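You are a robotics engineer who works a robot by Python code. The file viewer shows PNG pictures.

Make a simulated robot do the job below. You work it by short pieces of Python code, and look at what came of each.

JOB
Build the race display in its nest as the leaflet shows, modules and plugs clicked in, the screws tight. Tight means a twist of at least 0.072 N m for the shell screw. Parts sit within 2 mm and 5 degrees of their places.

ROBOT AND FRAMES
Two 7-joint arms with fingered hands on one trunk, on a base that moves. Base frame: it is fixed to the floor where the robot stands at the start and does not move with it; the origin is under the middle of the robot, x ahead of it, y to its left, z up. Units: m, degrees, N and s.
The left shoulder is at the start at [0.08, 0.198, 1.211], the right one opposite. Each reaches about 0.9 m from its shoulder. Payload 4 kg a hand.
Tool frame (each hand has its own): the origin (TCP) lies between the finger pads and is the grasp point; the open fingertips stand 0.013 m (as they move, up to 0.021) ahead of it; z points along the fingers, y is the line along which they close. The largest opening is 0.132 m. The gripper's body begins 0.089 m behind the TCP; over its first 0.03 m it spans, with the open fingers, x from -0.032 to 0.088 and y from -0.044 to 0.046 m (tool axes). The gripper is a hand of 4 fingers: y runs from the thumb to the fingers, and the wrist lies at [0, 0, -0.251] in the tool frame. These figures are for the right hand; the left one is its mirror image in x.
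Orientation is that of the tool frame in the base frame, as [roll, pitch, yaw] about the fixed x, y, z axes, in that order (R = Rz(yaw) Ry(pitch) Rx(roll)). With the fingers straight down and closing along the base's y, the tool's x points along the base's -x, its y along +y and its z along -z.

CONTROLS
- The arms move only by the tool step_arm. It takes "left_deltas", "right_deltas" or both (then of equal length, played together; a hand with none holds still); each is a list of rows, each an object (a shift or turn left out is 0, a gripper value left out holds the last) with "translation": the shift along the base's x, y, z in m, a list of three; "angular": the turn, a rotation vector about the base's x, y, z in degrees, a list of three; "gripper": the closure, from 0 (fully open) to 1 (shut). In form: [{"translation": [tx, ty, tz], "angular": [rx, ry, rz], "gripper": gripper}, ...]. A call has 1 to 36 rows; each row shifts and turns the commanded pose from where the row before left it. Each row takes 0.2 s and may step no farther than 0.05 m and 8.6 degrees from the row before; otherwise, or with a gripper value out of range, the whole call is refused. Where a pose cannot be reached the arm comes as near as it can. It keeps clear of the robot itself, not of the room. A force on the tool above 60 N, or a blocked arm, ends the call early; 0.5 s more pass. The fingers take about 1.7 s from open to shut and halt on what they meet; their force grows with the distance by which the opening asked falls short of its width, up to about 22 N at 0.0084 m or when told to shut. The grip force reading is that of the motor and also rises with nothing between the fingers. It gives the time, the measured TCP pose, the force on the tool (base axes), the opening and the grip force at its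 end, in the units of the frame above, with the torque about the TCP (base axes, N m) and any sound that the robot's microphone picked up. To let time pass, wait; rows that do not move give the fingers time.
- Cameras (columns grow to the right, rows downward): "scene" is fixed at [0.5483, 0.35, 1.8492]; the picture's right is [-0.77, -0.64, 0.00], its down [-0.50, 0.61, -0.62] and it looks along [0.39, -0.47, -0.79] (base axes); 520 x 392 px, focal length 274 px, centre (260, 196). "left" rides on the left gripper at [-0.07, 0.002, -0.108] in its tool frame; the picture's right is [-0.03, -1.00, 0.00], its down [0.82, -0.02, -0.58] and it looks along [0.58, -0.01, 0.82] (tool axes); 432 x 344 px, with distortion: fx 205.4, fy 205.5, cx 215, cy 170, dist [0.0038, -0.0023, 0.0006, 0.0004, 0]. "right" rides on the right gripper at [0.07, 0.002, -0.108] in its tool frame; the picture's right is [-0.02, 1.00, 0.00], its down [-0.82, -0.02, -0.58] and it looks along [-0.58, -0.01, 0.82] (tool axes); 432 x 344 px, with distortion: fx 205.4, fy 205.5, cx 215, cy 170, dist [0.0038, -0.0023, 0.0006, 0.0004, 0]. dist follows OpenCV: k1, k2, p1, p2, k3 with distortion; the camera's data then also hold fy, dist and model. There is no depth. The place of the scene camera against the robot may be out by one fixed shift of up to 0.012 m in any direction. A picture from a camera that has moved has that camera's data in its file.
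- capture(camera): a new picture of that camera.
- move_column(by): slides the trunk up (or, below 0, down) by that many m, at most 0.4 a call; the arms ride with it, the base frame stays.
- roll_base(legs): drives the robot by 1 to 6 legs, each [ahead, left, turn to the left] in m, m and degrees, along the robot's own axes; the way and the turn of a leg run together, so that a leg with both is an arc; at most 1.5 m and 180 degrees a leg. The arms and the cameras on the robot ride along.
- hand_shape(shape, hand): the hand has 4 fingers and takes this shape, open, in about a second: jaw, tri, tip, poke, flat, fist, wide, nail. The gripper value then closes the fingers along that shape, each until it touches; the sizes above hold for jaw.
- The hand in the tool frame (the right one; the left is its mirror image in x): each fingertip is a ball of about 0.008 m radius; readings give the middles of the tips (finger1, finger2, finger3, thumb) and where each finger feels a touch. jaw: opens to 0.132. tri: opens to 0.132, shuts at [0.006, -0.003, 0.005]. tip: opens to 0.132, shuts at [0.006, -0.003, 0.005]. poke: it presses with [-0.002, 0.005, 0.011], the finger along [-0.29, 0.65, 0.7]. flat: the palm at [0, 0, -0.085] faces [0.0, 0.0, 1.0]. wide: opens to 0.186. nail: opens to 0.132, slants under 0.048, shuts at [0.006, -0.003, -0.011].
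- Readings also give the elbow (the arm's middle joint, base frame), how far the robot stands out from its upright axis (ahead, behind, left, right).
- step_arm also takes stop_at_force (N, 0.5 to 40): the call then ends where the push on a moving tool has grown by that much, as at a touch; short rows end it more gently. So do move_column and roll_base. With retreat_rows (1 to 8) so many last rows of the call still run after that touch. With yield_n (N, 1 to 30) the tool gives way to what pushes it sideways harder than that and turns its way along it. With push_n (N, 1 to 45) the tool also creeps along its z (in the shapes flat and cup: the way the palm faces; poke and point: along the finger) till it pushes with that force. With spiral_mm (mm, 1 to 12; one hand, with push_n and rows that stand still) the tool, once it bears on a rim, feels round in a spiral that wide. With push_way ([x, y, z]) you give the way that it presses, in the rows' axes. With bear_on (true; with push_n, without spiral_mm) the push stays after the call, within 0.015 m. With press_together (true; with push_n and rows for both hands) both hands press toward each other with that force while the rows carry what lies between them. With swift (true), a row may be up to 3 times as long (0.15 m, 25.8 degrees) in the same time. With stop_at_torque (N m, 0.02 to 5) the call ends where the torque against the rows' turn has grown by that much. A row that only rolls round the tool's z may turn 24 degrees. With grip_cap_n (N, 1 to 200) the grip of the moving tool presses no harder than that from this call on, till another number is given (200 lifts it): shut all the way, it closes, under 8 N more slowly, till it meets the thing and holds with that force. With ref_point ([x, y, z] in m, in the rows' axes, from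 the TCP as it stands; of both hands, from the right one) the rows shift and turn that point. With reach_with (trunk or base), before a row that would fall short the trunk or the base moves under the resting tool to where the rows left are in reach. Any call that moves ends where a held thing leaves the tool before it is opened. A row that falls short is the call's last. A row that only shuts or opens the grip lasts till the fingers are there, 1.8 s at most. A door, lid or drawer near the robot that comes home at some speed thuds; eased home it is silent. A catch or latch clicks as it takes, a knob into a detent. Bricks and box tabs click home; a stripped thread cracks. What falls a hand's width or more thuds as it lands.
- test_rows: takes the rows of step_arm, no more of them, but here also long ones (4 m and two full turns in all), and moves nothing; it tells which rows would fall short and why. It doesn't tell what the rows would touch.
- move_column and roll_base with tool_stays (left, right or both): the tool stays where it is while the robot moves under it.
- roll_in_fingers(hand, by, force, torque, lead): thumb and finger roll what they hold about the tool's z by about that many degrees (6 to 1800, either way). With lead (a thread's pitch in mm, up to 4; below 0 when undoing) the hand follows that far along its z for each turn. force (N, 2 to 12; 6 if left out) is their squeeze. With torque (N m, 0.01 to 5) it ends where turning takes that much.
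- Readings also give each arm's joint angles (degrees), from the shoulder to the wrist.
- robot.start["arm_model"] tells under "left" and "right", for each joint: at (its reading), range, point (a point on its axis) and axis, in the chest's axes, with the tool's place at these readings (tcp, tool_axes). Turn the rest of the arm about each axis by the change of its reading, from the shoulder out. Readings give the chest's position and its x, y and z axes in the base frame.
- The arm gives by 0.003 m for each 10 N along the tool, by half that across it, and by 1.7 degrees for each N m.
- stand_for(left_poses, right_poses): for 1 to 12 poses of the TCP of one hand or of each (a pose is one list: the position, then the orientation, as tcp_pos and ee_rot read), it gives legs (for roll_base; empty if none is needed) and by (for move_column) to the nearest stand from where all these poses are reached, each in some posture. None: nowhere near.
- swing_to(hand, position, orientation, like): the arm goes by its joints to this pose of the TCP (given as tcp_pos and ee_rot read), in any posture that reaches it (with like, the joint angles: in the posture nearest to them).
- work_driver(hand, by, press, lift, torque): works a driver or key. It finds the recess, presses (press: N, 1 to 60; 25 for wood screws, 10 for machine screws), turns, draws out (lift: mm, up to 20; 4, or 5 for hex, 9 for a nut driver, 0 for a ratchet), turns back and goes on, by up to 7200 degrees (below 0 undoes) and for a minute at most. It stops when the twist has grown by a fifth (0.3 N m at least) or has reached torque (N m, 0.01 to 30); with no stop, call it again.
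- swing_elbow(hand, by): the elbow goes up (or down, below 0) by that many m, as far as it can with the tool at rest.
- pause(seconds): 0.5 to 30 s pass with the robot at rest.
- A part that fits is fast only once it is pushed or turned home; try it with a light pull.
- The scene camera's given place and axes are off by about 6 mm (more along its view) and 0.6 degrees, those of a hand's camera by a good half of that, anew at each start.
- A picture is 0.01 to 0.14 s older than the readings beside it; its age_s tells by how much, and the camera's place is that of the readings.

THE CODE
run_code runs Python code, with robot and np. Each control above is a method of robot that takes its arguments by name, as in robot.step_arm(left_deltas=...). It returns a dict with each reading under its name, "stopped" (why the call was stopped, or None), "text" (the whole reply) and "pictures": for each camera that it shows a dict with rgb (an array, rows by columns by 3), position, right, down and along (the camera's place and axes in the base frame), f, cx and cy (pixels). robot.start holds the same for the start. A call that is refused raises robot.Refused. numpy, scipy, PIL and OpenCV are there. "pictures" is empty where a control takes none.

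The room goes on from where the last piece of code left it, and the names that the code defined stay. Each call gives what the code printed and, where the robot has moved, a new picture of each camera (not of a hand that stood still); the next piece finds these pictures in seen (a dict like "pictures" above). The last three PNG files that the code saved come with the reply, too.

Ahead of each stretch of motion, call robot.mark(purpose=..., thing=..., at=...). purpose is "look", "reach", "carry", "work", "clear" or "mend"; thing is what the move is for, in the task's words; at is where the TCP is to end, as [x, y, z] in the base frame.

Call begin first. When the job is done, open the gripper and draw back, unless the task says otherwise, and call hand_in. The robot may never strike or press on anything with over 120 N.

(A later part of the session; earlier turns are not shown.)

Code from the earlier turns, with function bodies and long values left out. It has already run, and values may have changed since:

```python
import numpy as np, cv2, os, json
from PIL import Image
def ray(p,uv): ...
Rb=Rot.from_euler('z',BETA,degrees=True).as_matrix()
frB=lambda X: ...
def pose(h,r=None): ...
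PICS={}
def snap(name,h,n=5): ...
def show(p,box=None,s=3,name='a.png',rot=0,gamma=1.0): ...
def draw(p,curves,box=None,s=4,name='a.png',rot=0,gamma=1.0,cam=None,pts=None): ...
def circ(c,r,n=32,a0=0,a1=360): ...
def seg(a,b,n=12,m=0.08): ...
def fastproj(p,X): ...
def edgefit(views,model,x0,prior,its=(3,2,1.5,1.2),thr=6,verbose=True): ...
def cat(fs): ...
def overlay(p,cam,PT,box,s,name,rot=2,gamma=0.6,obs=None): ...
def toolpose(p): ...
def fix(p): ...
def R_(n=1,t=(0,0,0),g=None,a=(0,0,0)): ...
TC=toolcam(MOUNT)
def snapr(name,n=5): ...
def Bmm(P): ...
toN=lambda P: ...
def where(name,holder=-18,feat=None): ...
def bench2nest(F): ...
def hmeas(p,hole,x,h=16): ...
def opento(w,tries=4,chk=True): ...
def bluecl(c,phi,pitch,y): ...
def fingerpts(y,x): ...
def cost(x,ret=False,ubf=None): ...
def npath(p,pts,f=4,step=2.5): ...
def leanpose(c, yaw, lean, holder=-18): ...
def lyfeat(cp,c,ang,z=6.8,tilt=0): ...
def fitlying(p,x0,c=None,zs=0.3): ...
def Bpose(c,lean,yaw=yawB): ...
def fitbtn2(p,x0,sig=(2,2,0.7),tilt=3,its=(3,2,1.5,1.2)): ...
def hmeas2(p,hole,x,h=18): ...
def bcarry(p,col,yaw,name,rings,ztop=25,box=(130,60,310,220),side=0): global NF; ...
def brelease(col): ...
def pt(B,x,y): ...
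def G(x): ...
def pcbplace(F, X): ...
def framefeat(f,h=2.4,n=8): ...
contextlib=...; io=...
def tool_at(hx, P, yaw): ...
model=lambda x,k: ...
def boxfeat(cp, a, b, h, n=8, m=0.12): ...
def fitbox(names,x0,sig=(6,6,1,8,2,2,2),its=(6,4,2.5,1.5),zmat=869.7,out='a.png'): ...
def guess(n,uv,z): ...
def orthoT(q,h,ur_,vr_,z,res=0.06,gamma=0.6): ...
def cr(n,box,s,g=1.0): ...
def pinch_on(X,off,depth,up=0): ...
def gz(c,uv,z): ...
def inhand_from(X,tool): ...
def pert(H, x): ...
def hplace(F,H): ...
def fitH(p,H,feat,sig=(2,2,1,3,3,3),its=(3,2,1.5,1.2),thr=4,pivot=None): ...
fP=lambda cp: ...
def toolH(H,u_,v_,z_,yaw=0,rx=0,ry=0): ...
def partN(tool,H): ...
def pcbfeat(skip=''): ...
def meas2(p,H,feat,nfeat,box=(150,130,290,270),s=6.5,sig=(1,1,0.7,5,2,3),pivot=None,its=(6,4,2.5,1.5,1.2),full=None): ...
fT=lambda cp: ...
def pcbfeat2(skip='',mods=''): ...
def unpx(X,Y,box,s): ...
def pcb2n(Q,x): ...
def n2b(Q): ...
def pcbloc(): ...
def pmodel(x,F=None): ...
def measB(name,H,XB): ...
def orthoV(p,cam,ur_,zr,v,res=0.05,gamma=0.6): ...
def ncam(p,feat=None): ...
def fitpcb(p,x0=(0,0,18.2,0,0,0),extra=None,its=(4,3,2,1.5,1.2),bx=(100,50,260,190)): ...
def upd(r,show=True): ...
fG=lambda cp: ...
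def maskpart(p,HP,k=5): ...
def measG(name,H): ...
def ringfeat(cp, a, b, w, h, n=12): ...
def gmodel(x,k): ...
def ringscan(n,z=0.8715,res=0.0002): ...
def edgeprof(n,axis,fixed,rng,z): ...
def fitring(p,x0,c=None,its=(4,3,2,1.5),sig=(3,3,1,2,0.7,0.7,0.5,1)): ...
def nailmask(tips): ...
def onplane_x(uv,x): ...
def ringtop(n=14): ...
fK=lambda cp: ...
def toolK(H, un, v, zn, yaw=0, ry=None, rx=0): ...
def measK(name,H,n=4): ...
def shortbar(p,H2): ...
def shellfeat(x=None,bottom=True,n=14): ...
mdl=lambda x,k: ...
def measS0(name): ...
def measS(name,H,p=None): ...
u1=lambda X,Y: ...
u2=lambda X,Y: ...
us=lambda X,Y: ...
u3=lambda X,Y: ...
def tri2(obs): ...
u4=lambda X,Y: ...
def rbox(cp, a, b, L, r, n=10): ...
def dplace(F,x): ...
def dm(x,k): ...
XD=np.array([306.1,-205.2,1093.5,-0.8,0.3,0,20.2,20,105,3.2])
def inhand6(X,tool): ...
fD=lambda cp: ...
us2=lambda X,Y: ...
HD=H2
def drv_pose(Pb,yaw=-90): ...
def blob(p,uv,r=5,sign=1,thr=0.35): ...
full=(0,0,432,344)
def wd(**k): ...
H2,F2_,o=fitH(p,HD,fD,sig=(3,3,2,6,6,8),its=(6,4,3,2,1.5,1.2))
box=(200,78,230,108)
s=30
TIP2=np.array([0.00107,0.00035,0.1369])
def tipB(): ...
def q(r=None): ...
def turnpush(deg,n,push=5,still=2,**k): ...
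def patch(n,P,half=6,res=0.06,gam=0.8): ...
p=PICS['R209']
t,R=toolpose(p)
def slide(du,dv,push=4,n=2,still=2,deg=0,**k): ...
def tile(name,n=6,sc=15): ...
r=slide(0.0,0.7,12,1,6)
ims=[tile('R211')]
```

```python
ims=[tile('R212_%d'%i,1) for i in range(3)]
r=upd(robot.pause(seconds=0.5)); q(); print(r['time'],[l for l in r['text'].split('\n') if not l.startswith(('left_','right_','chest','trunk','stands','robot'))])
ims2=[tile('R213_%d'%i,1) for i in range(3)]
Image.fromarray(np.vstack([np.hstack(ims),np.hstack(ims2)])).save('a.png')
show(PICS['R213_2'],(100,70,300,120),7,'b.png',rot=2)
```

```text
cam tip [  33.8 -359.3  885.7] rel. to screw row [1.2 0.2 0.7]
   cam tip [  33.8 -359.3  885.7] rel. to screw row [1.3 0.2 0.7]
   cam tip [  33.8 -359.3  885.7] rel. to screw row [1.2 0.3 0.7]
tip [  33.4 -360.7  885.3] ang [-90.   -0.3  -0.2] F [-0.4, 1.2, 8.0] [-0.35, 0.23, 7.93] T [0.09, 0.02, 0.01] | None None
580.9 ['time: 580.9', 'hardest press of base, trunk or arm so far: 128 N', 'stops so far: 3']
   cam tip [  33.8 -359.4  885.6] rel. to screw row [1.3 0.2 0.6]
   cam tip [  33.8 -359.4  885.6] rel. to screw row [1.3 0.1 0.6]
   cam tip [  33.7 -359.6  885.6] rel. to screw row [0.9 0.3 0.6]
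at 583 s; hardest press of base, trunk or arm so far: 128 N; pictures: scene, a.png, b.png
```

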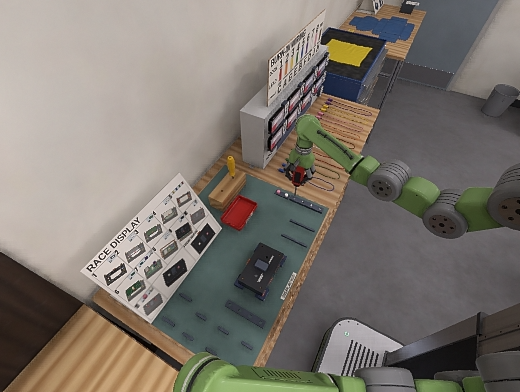

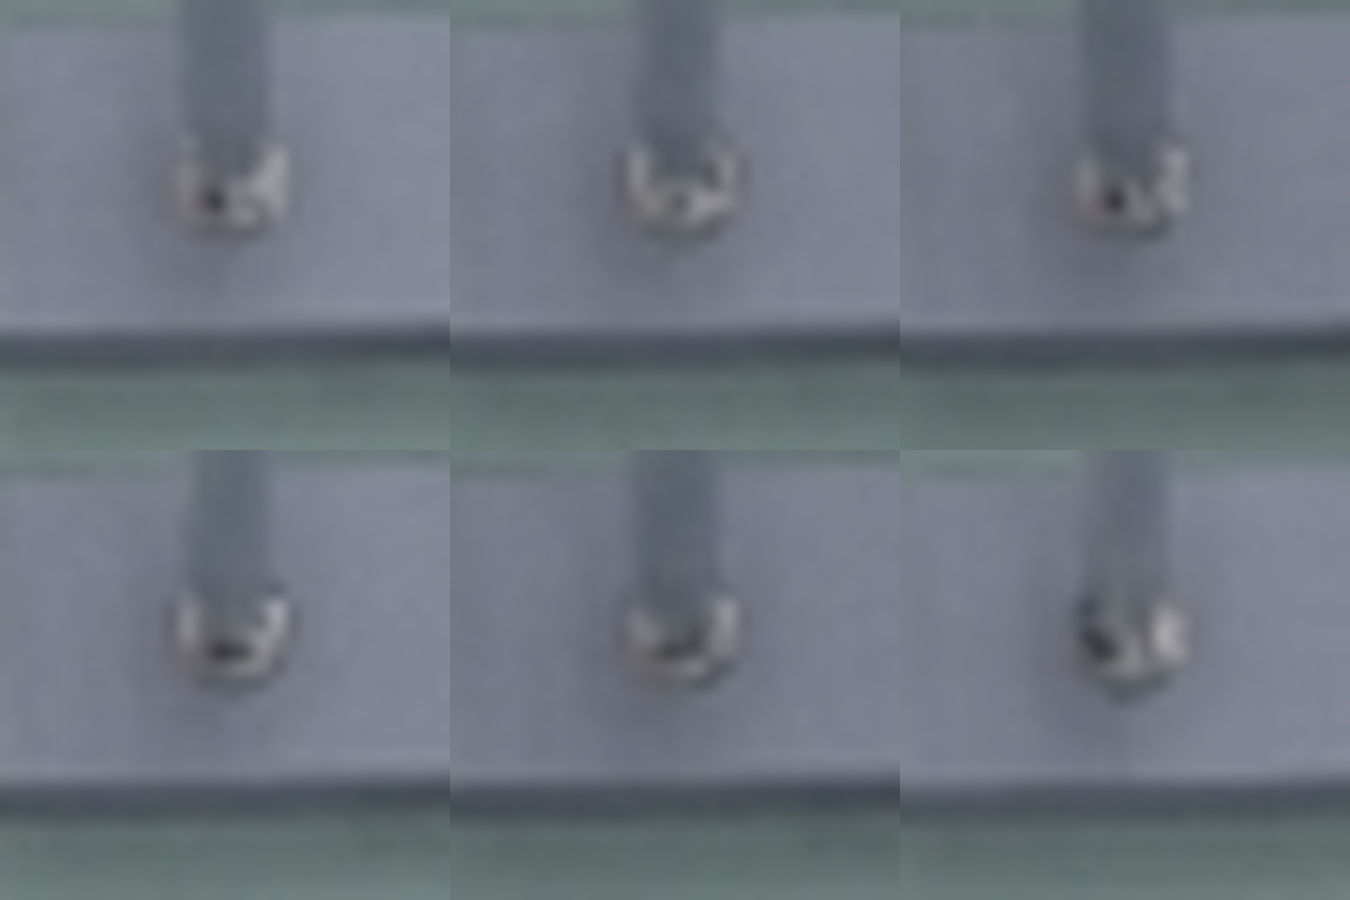

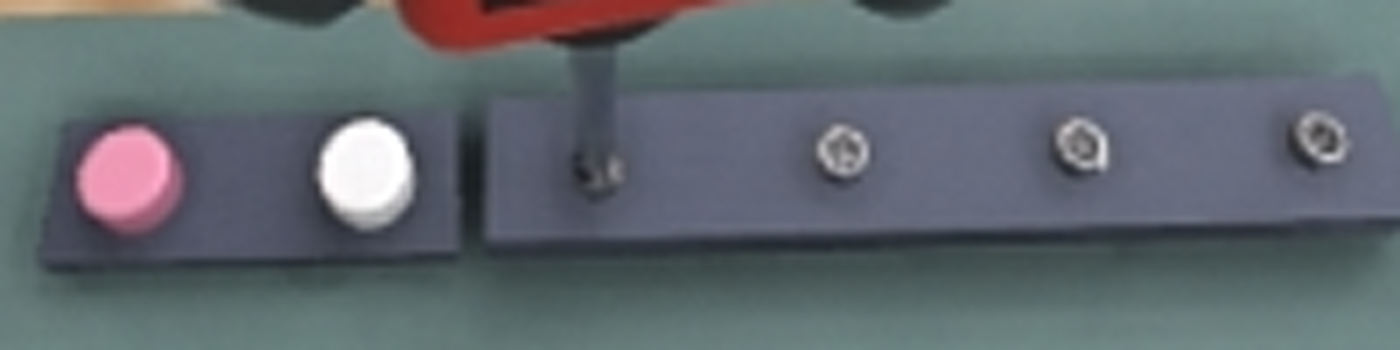

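```python
robot.mark(purpose='carry',thing='shell screw',at=[float(x) for x in pose('right')[0]+np.array([0,0,0.02])])
r=upd(robot.step_arm(right_deltas=R_(1,[-0.0003,-0.0008,0.0015])+R_(1,[0,-0.0008,0.0015])+R_(3,[0,0,0.0015])+R_(4,[0,0,0.004]))); q()
ims=[tile('R214',8,30)]
Image.fromarray(np.hstack(ims)).save('a.png')
show(PICS['R214'],(100,70,300,120),7,'b.png',rot=2)
S=snap('S214','scene',5); show(S,(270,170,330,215),16,'c.png')
```

```text
tip [  31.7 -363.   903.4] ang [-90.   -0.3   0. ] F [0.3, 0.9, -2.7] None T [-0.02, 0.01, -0.03] | None None
   cam tip [  32.6 -362.7  903.1] rel. to screw row [ 0.3 -2.4 18.1]
at 586 s; hardest press of base, trunk or arm so far: 128 N; pictures: scene, right, a.png, b.png, c.png
```

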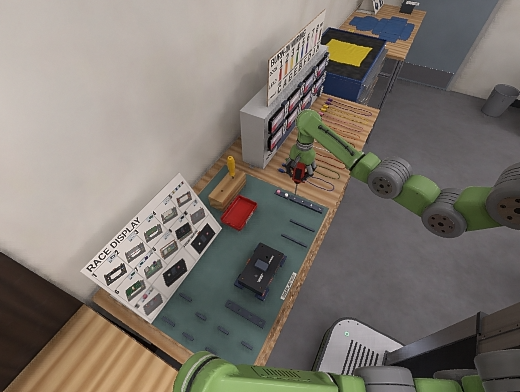

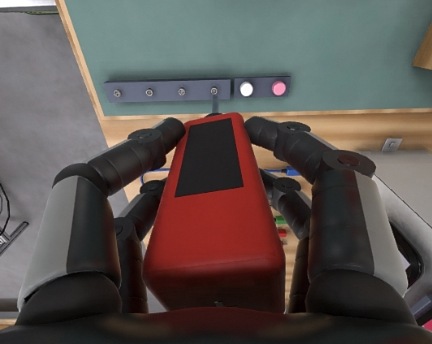

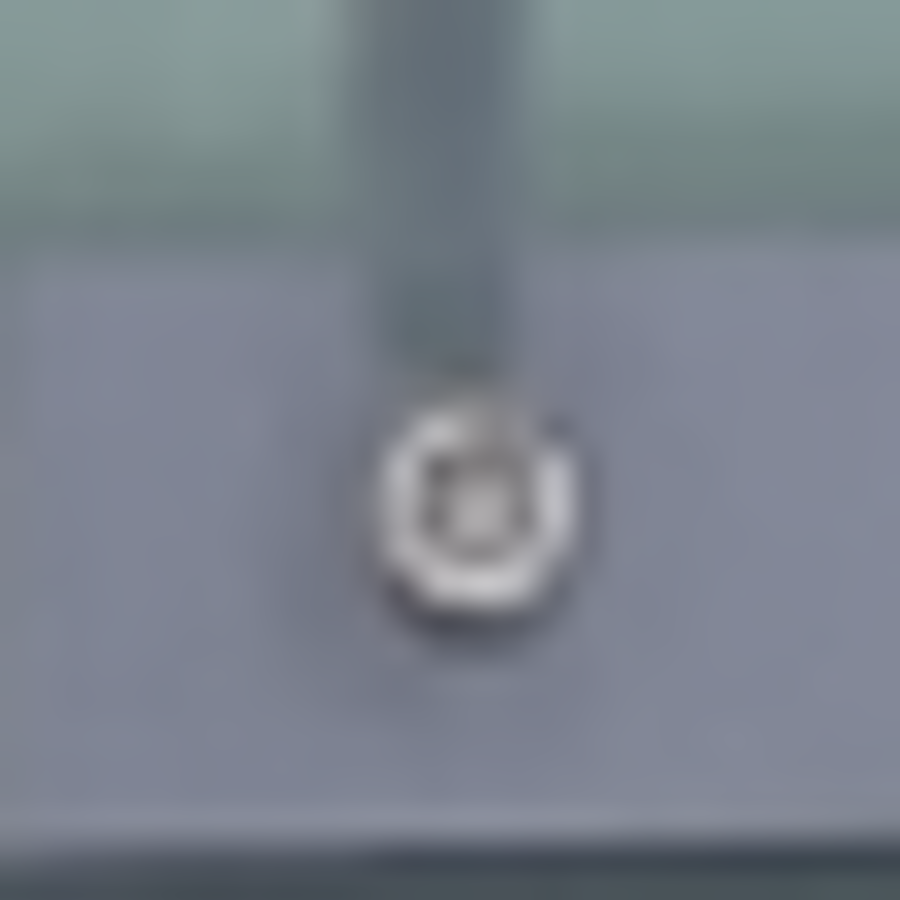

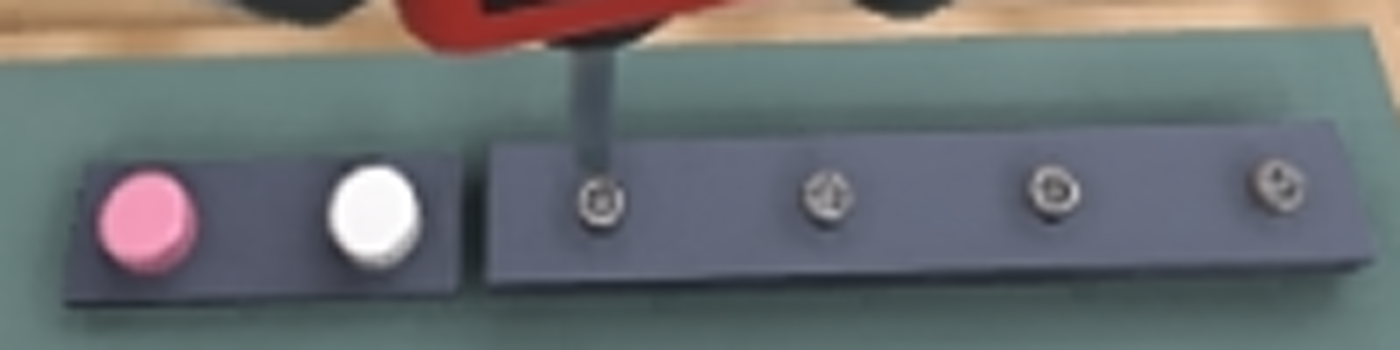

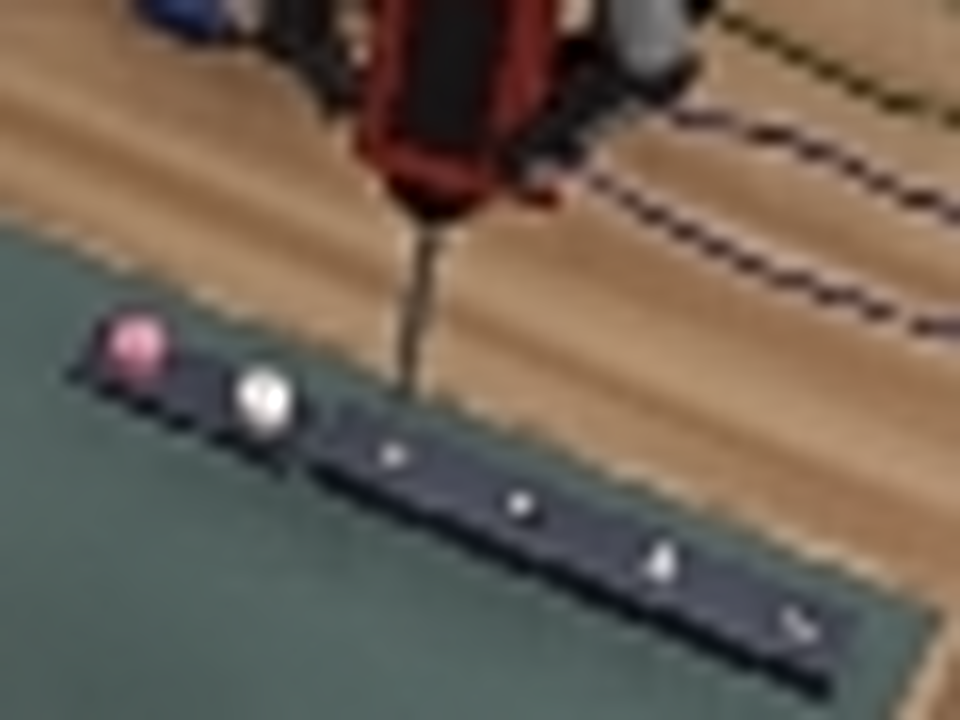

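```python
print(XD)
show(PICS['R214'],(130,80,300,320),5,'a.png',rot=2,gamma=0.7)
```

```text
[ 306.1 -205.2 1093.5   -0.8    0.3    0.    20.2   20.   105.     3.2]
at 586 s; hardest press of base, trunk or arm so far: 128 N; pictures: a.png
```

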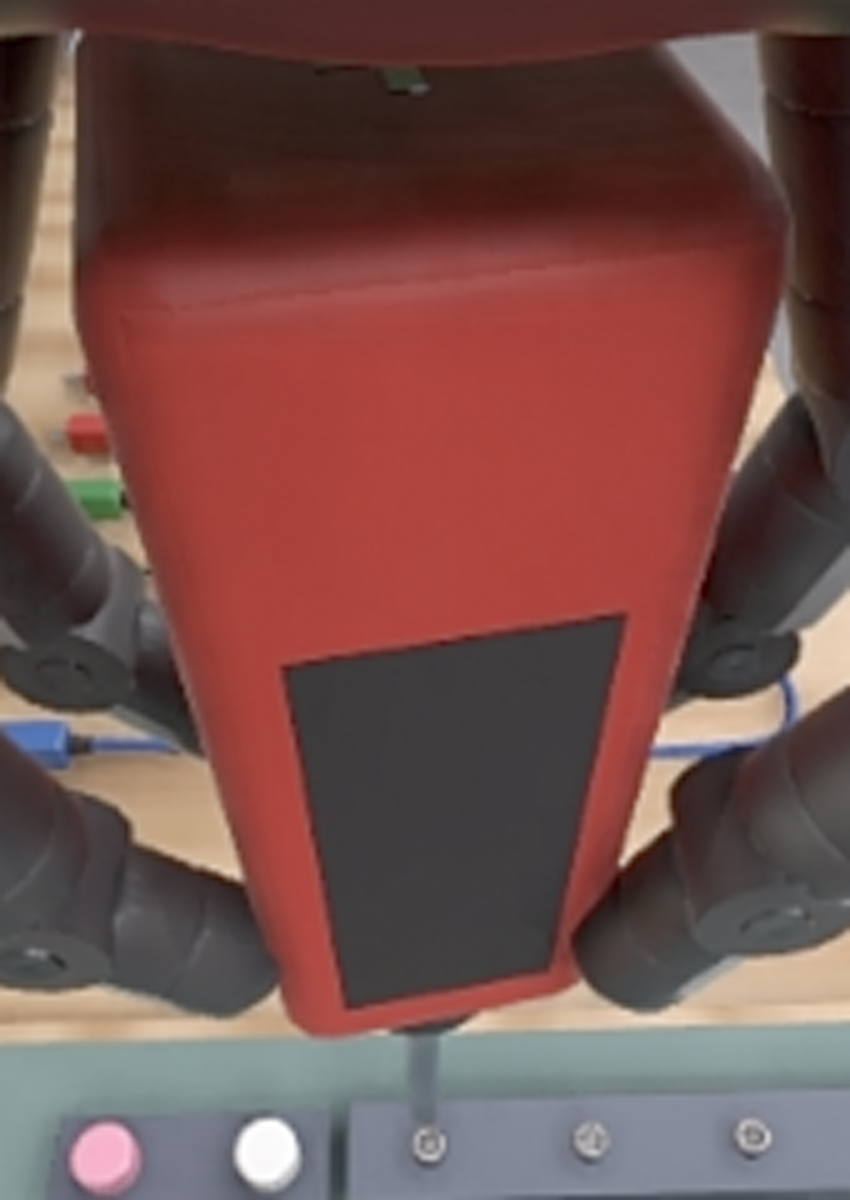

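```python
def nm_(p):
    q_=dict(p); q_['mask']=None; q_.pop('lin',None); return q_
def dfeat(cp,D,shaft=True):
    a,b,L,r,w,z1,z2,rc,zc,rs=D
    F=[rbox(cp,a,b,L,r,12)]
    yl=b+0.2
    F+=[seg([-w,yl,-z1],[w,yl,-z1],12),seg([-w,yl,-z2],[w,yl,-z2],10),seg([-w,yl,-z1],[-w,yl,-z2],12),seg([w,yl,-z1],[w,yl,-z2],12)]
    th=np.degrees(np.arctan2(cp[1],cp[0]))
    F.append(circ([0,0,-zc],rc,7,th-25,th+25))
    if shaft:
        for s_ in (1,-1):
            o=rs*np.array([np.cos(np.radians(th+s_*88)),np.sin(np.radians(th+s_*88))])
            F.append(seg([*o,-165],[*o,-198],8,0.0))
    return cat(F)
def onz_local(H,uv,y):
    d=ray(TC,uv)[0]@H[1]; o=(TC['position']-H[0])@H[1]*1000; return o+d*(y-o[1])/d[1]
for XY in [(543,469),(755,461),(586,671),(714,666)]: print(onz_local(HD,unpx(*XY,full,3),20.2).round(1))
print('cam local',(TC['position']-HD[0])@HD[1]*1000)
D0=np.array([20.2,20,105,3.2,13.5,42,95,12,125,3.0])
cp=(TC['position']-HD[0])@HD[1]*1000
overlay(PICS['R200'],TC,hplace(dfeat(cp,D0),HD),(130,80,300,320),5,'a.png')
show(PICS['R193'],(170,60,270,180),9,'b.png',rot=2,gamma=0.7)
```

```text
[ 12.7  20.2 -29.9]
[-13.5  20.2 -30.1]
[ 12.9  20.2 -92.6]
[-13.5  20.2 -93.5]
cam local [ 2.0361 70.6273 27.2288]
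at 586 s; hardest press of base, trunk or arm so far: 128 N; pictures: a.png, b.png
```

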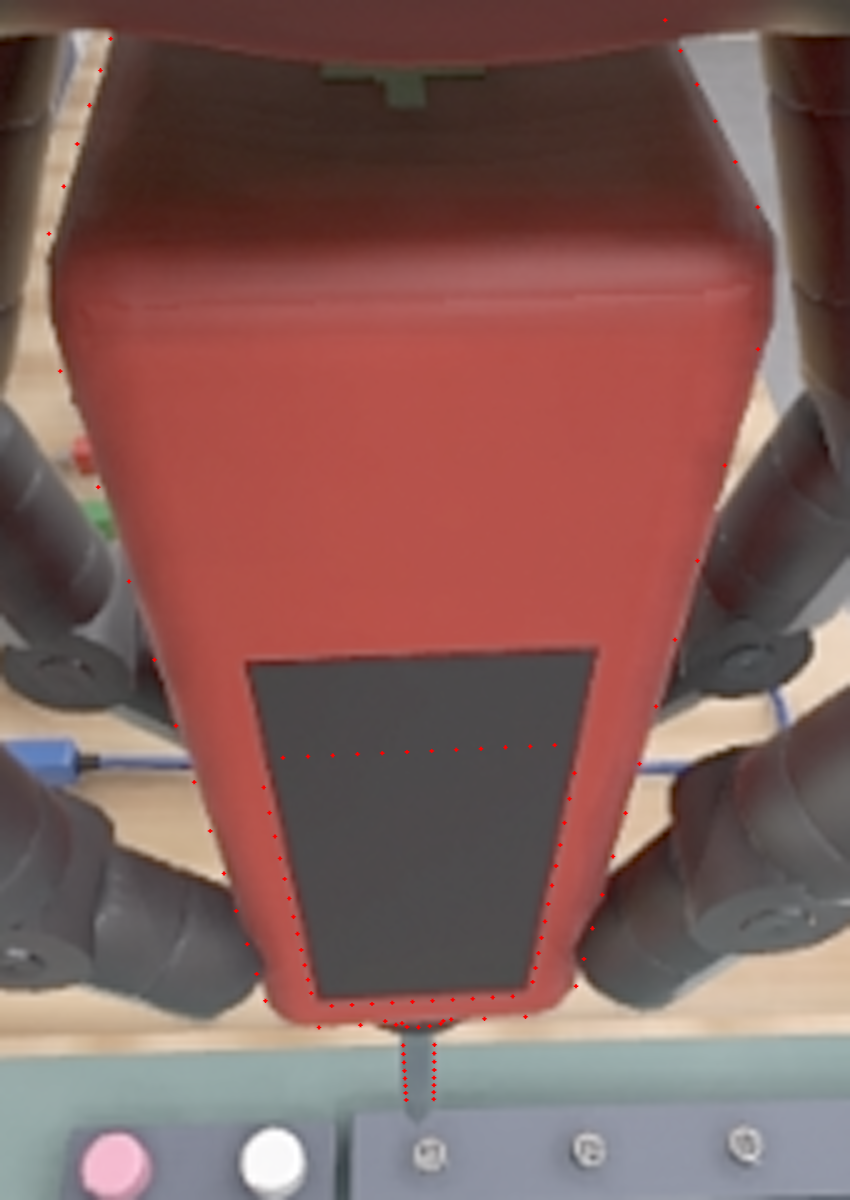

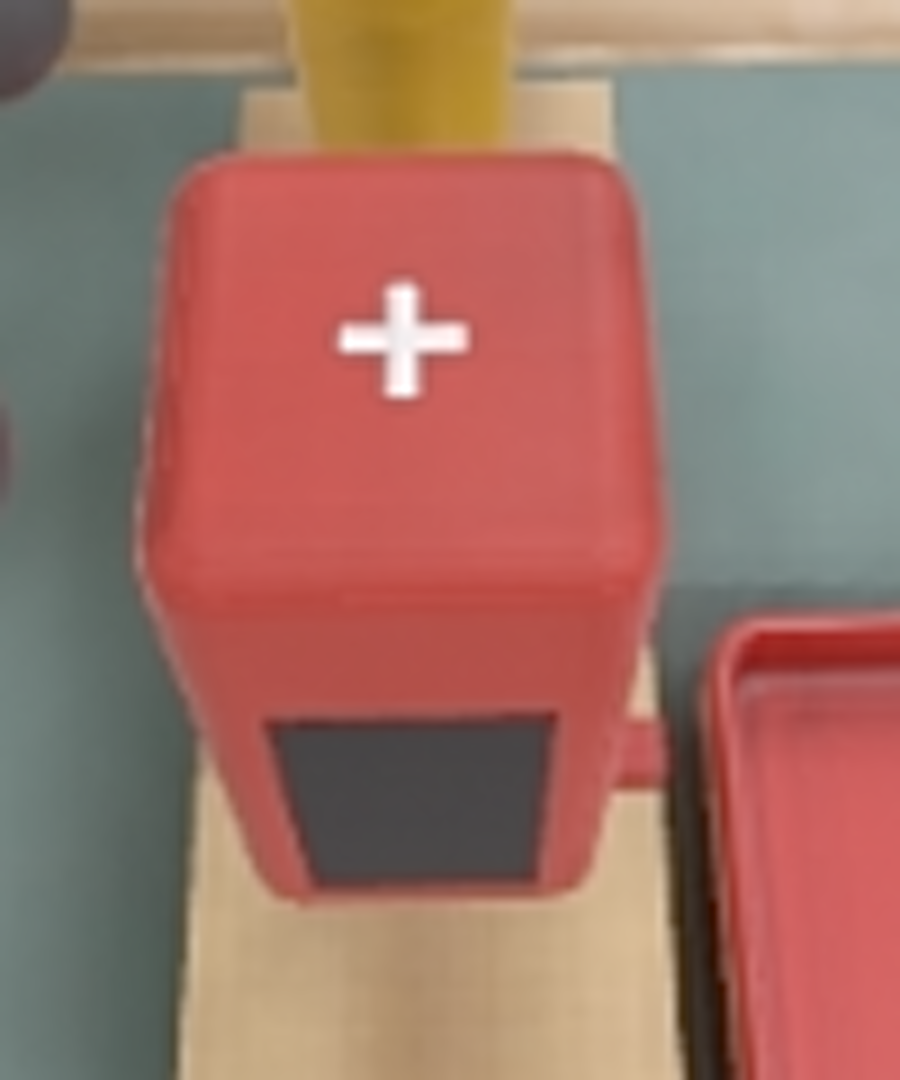

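```python
def crossfeat(l,w,part=False):
    F=[]
    for s_ in (1,-1):
        F.append(seg([s_*w,w+0.6,0.2],[s_*w,l-0.4,0.2],3,0))
        F.append(seg([s_*(w+0.6),w,0.2],[s_*(l-0.5),w,0.2],3,0))
    F.append(seg([-w+.4,l,0.2],[w-.4,l,0.2],3,0))
    return cat(F)
def dfeat2(cp,D,shaft=True):
    return cat([dfeat(cp,D[:10],shaft),crossfeat(D[10],D[11])])
D0=np.array([20.0,20,105,3.5,13.1,30,93,12,125,3.0,5.6,1.4])
names=['R193','R194','R200','R203','R214']
Hs0={'R200':HD,'R203':H2,'R214':pert(H2,[-1,-0.5,0,0.8,-0.4,2])}
for n in ('R193','R194'): Hs0[n]=inhand6(XD,toolpose(PICS[n]))
VP={n:nm_(PICS[n]) for n in names}
cps={n:(TC['position']-Hs0[n][0])@Hs0[n][1]*1000 for n in names}
# first the poses alone
for n in names:
    Hs0[n],_,_=fitH(VP[n],Hs0[n],dfeat2(cps[n],D0,n not in('R193','R194')),sig=(3,3,3,4,4,6),its=(5,3,2,1.5))
    cps[n]=(TC['position']-Hs0[n][0])@Hs0[n][1]*1000
import functools
nD=len(D0)
def dmodel(x,k):
    n=names[k]; return hplace(dfeat2(cps[n],D0+x[:nD],n not in('R193','R194')),pert(Hs0[n],x[nD+6*k:nD+6*k+6]))
sigD=np.array([0.02,0.5,3,1.5,1,2,3,0.5,5,0.5,0.5,0.3])
cnt={n:len(dfeat2(cps[n],D0,n not in('R193','R194'))[0]) for n in names}; print(cnt)
x,sd,obs=edgefit([(VP[n],lambda x:TC) for n in names],dmodel,np.zeros(nD+6*len(names)),lambda x:np.r_[x[:nD]/sigD,x[nD:]/3],its=(2,1.5,1.2),thr=4)
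DD=D0+x[:nD]; print(DD.round(2),sd[:nD].round(2))
Hs={n:pert(Hs0[n],x[nD+6*k:nD+6*k+6]) for k,n in enumerate(names)}
for k,n in enumerate(names):
    print(n,(Hs[n][0]*1000).round(1),'axis',(-Hs[n][1][:,2]).round(4),'twist',np.degrees(np.arctan2(Hs[n][1][0,0],Hs[n][1][1,0])).round(1),'tip',((Hs[n][0]+Hs[n][1]@[0,0,-0.215])*1000).round(1),sd[nD+6*k:nD+6*k+6].round(2))
overlay(PICS['R200'],TC,dmodel(x,2),(130,80,300,320),5,'a.png',obs=obs[2])
overlay(PICS['R214'],TC,dmodel(x,4),(130,80,300,320),5,'b.png',obs=obs[4])
```

```text
view 0 n 110 / 116 med px 0.34
in-hand change [ 0.16 -0.15  1.8   1.82 -0.18 -0.82] sd [0.14 0.32 0.6  0.2  0.23 0.62]
view 0 n 104 / 116 med px 0.18
in-hand change [-0.39 -0.69  1.41  0.85 -0.77  0.47] sd [0.08 0.15 0.13 0.12 0.12 0.34]
view 0 n 112 / 132 med px 0.21
in-hand change [-0.24  0.22  0.51  0.13 -0.23  0.46] sd [0.07 0.14 0.1  0.11 0.06 0.26]
view 0 n 113 / 132 med px 0.28
in-hand change [-0.31  0.92  1.45 -0.03 -0.25 -0.15] sd [0.07 0.15 0.1  0.12 0.05 0.31]
view 0 n 112 / 132 med px 0.26
in-hand change [ 0.31  0.16  1.12 -0.02 -0.18  0.99] sd [0.07 0.15 0.11 0.12 0.07 0.28]
{'R193': 116, 'R194': 116, 'R200': 132, 'R203': 132, 'R214': 132}
view 0 n 109 / 116 med px 0.14
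view 1 n 115 / 116 med px 0.11
view 2 n 122 / 132 med px 0.13
view 3 n 122 / 132 med px 0.11
view 4 n 118 / 132 med px 0.15
[ 20.    20.26 103.58   5.72  12.45  28.4   90.34  12.43 125.68   3.     5.01   1.08] [0.02 0.13 0.57 0.21 0.06 0.19 0.48 0.43 1.54 0.1  0.15 0.04]
R193 [ 1.5  7.7 23.3] axis [0.0252 0.0106 0.9996] twist -0.8 tip [  6.9  10.  238.2] [0.12 0.39 0.72 0.19 0.18 0.55]
R194 [  3.2   1.  -60.1] axis [0.0147 0.0097 0.9998] twist 0.5 tip [  6.4   3.1 154.8] [0.06 0.32 0.23 0.17 0.1  0.34]
R200 [  1.6   1.5 -80.1] axis [0.0097 0.0042 0.9999] twist 1.7 tip [  3.6   2.4 134.9] [0.05 0.32 0.14 0.19 0.05 0.24]
R203 [  1.5   2.5 -80.2] axis [ 0.0072 -0.0108  0.9999] twist 7.0 tip [  3.1   0.2 134.8] [0.06 0.31 0.14 0.19 0.05 0.24]
R214 [  0.6   1.9 -80.3] axis [ 0.0189 -0.0049  0.9998] twist 9.3 tip [  4.7   0.9 134.6] [0.06 0.3  0.13 0.19 0.06 0.24]
at 586 s; hardest press of base, trunk or arm so far: 128 N; pictures: a.png, b.png
```

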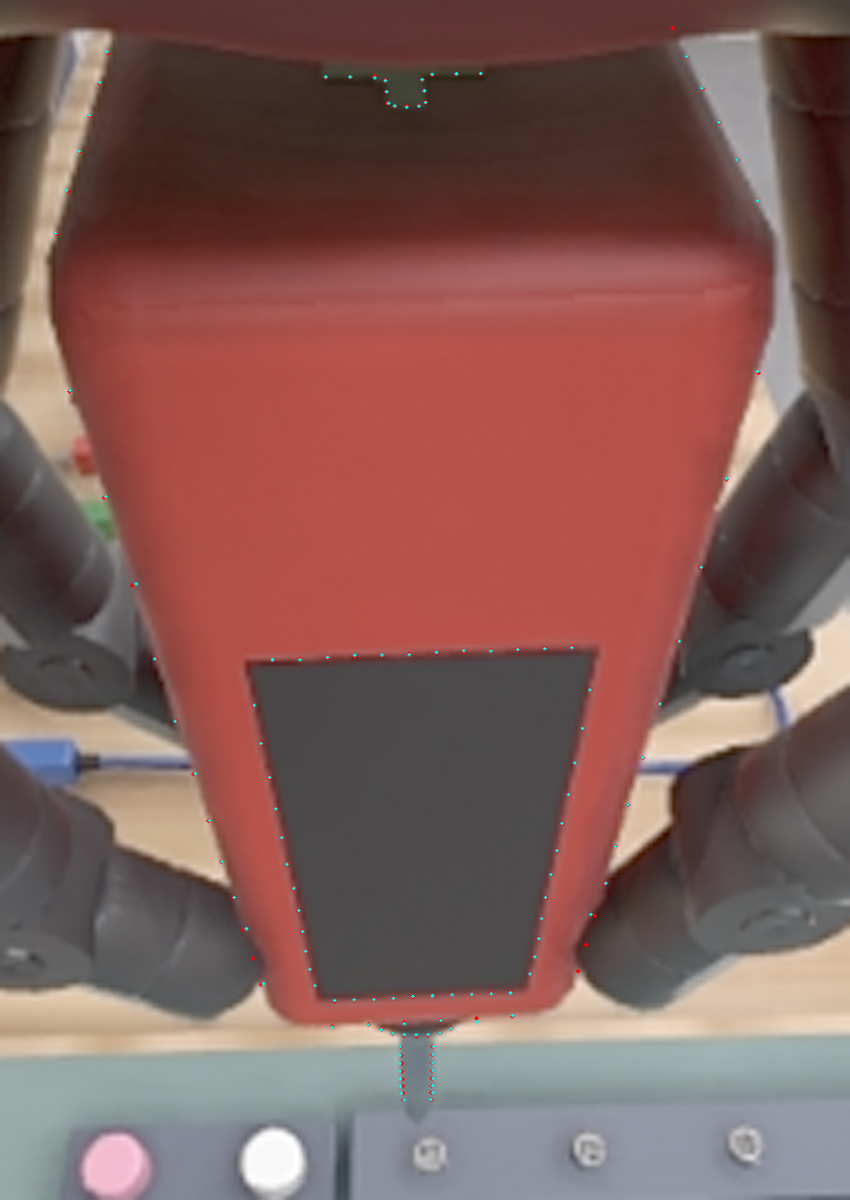

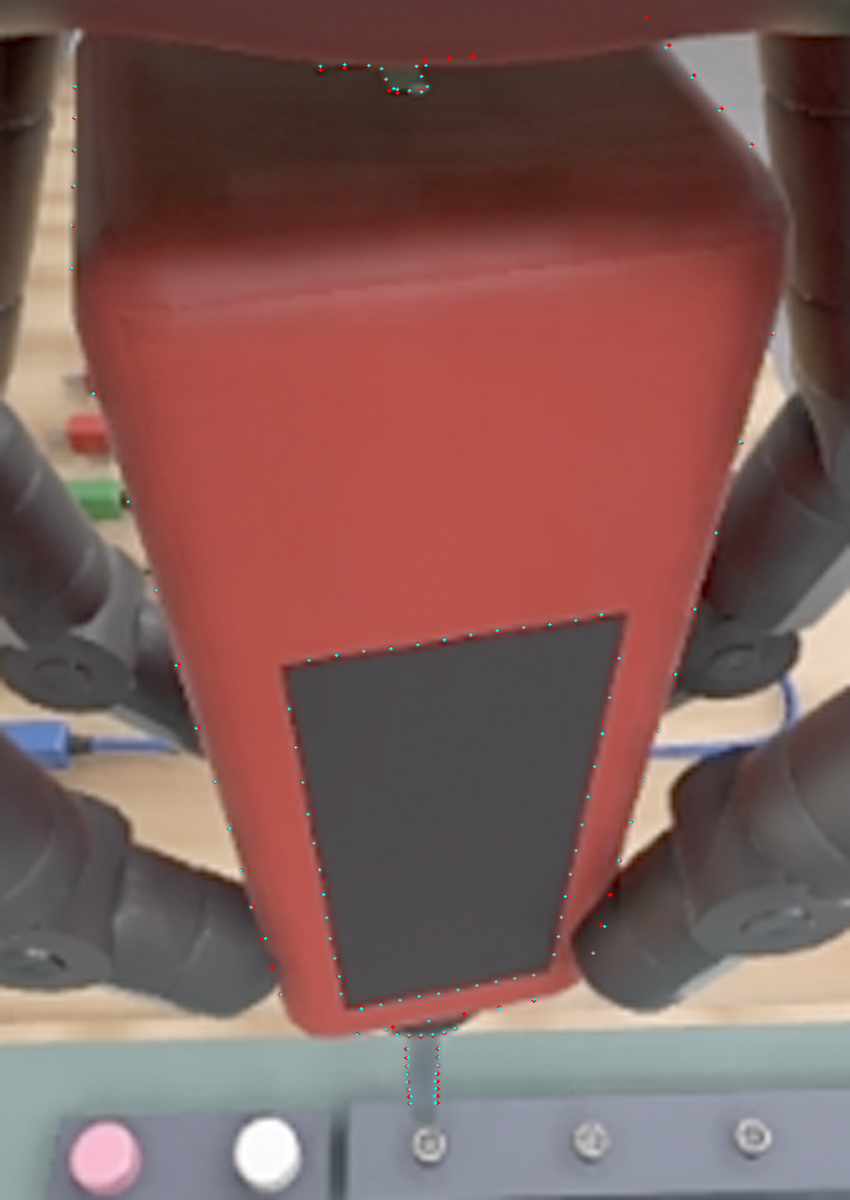

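```python
HDn=Hs['R214']; LTIP=0.2172; XB_=-0.0005
def drv(p,verbose=True):
    global HDn,TIP2,AX2
    cp=(TC['position']-HDn[0])@HDn[1]*1000
    with contextlib.redirect_stdout(io.StringIO()):
        HDn,_,o=fitH(nm_(p),HDn,dfeat2(cp,DD),sig=(3,3,3,4,4,6),its=(4,2.5,1.5,1.2))
    TIP2=HDn[0]+HDn[1]@[0,0,-LTIP]+np.array([XB_,0,0]); AX2=-HDn[1][:,2]
    if verbose: print('   in hand: top',(HDn[0]*1000).round(1),'tip',(TIP2*1000).round(1),'twist',np.degrees(np.arctan2(HDn[1][0,0],HDn[1][1,0])).round(1))
    return TIP2
SU=np.array([31.7,-8.3,-48.3,-88.3]); ZH=886.0
def smeas(name,k,others,n=8,sc=30):
    p=snapr(name,n) if n else PICS[name]; drv(p); t,R=toolpose(p); c=fix(p)
    E=[]
    for j in others:
        P=np.array([SU[j],-360.2,ZH]); uv=blob(p,fastproj(c,frB(P/1000)[None])[0])[0]; uv=blob(p,uv)[0]
        E.append(guess(name,uv,ZH/1000)-P)
    E=np.array(E); rel=Bmm(t+R@TIP2)-np.array([SU[k],-360.2,ZH])-E.mean(0)
    print('   screws off',E[:,:2].round(1).tolist(),'tip rel',rel.round(1),'axis tilt u,v',(np.degrees(Rb.T@R@AX2)[:2]).round(1))
    a=draw(p,[fastproj(TC,TIP2[None])],box,sc,None,2,0.7); return rel,a
for n in ['R201','R203','R207','R208_2','R210_0','R210_2','R211','R213_2']:
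    print(n); HDn=Hs['R200'] if n=='R201' else Hs['R203']
    if n in('R203','R207'): drv(PICS[n])
    else: smeas(n,0,[1,2],0)
HDn=Hs['R214']; rel,a=smeas('R214',0,[0,1,2],0); Image.fromarray(a).save('a.png')
```

```text
R201
   in hand: top [  1.6   1.4 -80.1] tip [  3.1   2.6 137.1] twist 1.8
   screws off [[1.5, 0.6], [1.6, 0.4]] tip rel [ 0.1 -0.4  6.8] axis tilt u,v [ 0.2 -0.3]
R203
   in hand: top [  1.5   2.5 -80.2] tip [  2.6   0.2 137. ] twist 7.1
R207
   in hand: top [  1.7   2.7 -80.4] tip [  2.2  -0.2 136.7] twist 7.3
R208_2
   in hand: top [  2.1   2.8 -80.5] tip [  1.9  -0.3 136.6] twist 8.1
   screws off [[0.8, 0.2], [1.4, 0.3]] tip rel [-1.1  1.2  0.2] axis tilt u,v [-0.9 -0.3]
R210_0
   in hand: top [  2.3   2.6 -80.5] tip [  1.6   0.1 136.6] twist 8.3
   screws off [[0.5, 0.9], [0.7, 0.9]] tip rel [-0.5  1.7  0.6] axis tilt u,v [-0.8 -0.5]
R210_2
   in hand: top [  1.6   2.7 -80.5] tip [  2.8   0.  136.7] twist 8.4
   screws off [[-0.4, 0.1], [0.3, 0.2]] tip rel [-0.6  1.2  0.5] axis tilt u,v [-0.8  0.3]
R211
   in hand: top [  1.3   2.6 -80.7] tip [  3.1  -0.2 136.5] twist 8.5
   screws off [[1.2, 0.4], [1.5, 0.6]] tip rel [0.2 2.5 0.1] axis tilt u,v [-0.5  0.3]
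R213_2
   in hand: top [  0.9   2.4 -80.7] tip [  3.6   0.4 136.5] twist 9.3
   screws off [[1.3, 0.6], [1.3, 0.7]] tip rel [0.7 2.6 0. ] axis tilt u,v [-0.3  0.5]
   in hand: top [  0.6   1.9 -80.3] tip [  4.2   0.9 136.8] twist 9.3
   screws off [[0.4, 0.2], [0.6, 0.2], [0.9, 0.2]] tip rel [ 0.7  0.5 17.2] axis tilt u,v [-0.3  0.8]
at 586 s; hardest press of base, trunk or arm so far: 128 N; pictures: a.png
```

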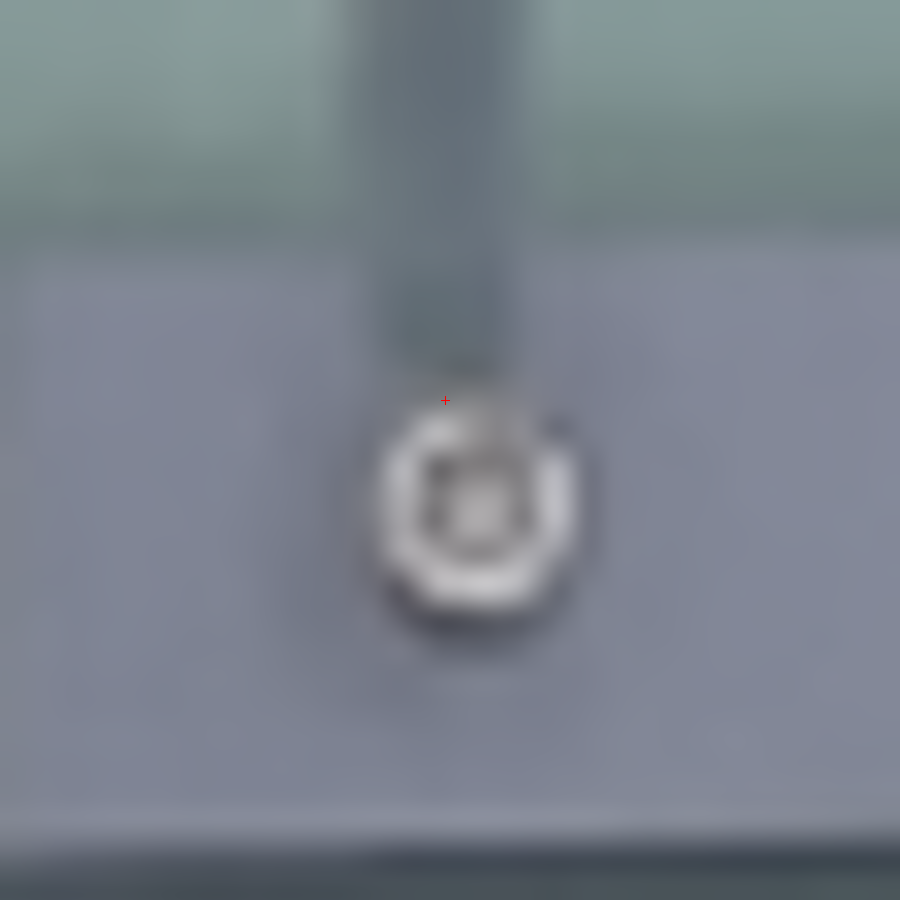

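```python
robot.mark(purpose='mend',thing='shell screw',at=[float(x) for x in pose('right')[0]+np.array([0,0,-0.018])])
r=upd(robot.step_arm(right_deltas=R_(2,[-0.0005,-0.00025,-0.005])+R_(1,[0,0,-0.004]))); q()
rel,a=smeas('R215',0,[1,2]); Image.fromarray(a).save('a.png')
```

```text
tip [  31.7 -360.4  888.8] ang [-90.   -0.3   0. ] F [0.1, -0.8, -3.5] None T [-0.02, 0.0, 0.03] | None None
   in hand: top [  0.6   2.1 -80.3] tip [  4.1   1.  136.9] twist 9.6
   screws off [[1.3, 0.2], [1.6, 0.1]] tip rel [-0.7 -0.2  2.8] axis tilt u,v [-0.3  0.8]
at 587 s; hardest press of base, trunk or arm so far: 128 N; pictures: scene, right, a.png
```

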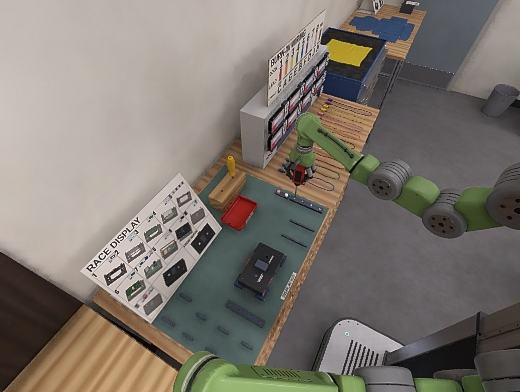

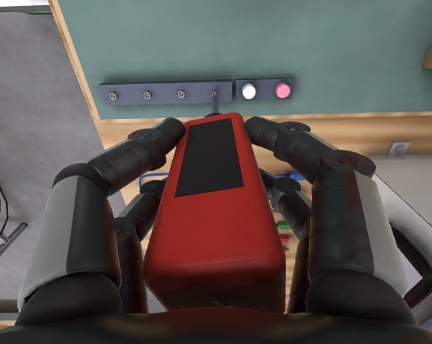

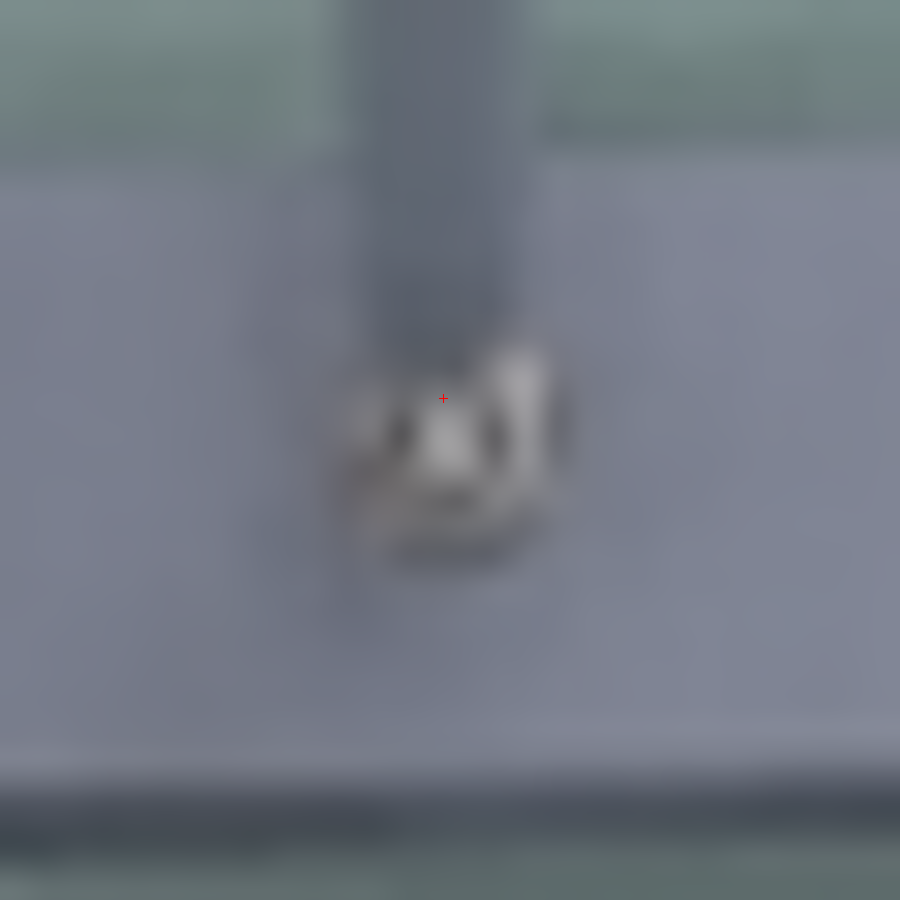

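```python
r=slide(0.1,0.5,5,1,5)
rel,a=smeas('R216',0,[1,2]); Image.fromarray(a).save('a.png')
```

```text
tip [  32.5 -359.5  885.2] ang [-90.   -0.3  -0.1] F [-0.2, 0.6, 2.1] [-0.2, -0.13, 1.06] T [-0.03, 0.0, 0.01] | None None
   in hand: top [  0.8   2.1 -80.5] tip [  3.9   1.1 136.6] twist 9.9
   screws off [[1.3, -0.9], [1.6, -0.4]] tip rel [-0.3  1.   0.1] axis tilt u,v [-0.1  0.6]
at 592 s; hardest press of base, trunk or arm so far: 128 N; pictures: scene, right, a.png
```

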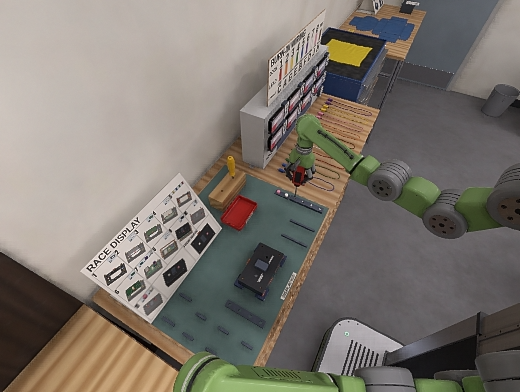

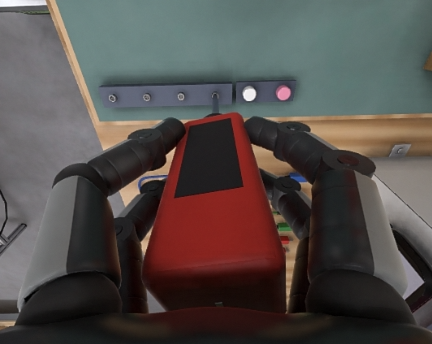

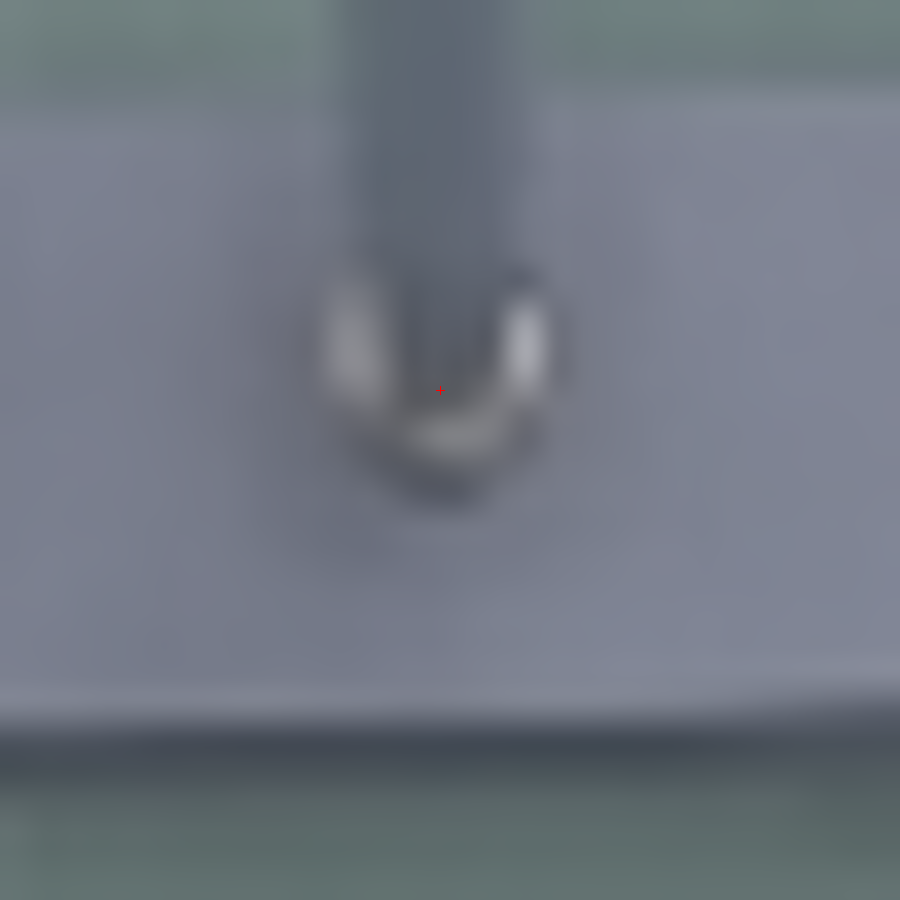

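```python
ims=[]
for i in range(4):
    p=snapr('tmp',1); ims.append(draw(p,[],box,11,None,2,0.7))
Image.fromarray(np.hstack(ims)).save('a.png')
show(p,(100,70,300,120),7,'b.png',rot=2)
r=upd(robot.pause(seconds=0.5)); q(); print(r['time'],r['right_fingertips'],r['right_touch'],r['right_grip_force'])
```

```text
tip [  32.1 -359.6  885.3] ang [-90.   -0.3  -0.1] F [0.3, 0.0, 4.1] [-0.56, 0.05, 3.04] T [0.03, -0.04, 0.03] | None None
598.8 [[0.0177, 0.0244, 0.0037], [-0.0174, 0.0278, 0.0055], [-0.0181, -0.0213, 0.0028], [0.0194, -0.0237, 0.0048]] [[0.0171, 0.0204, 0.0044], [-0.0162, 0.0254, 0.0048], [-0.0167, -0.016, 0.0039], [0.0171, -0.0205, 0.0056]] 22.5
at 599 s; hardest press of base, trunk or arm so far: 128 N; pictures: scene, a.png, b.png
```

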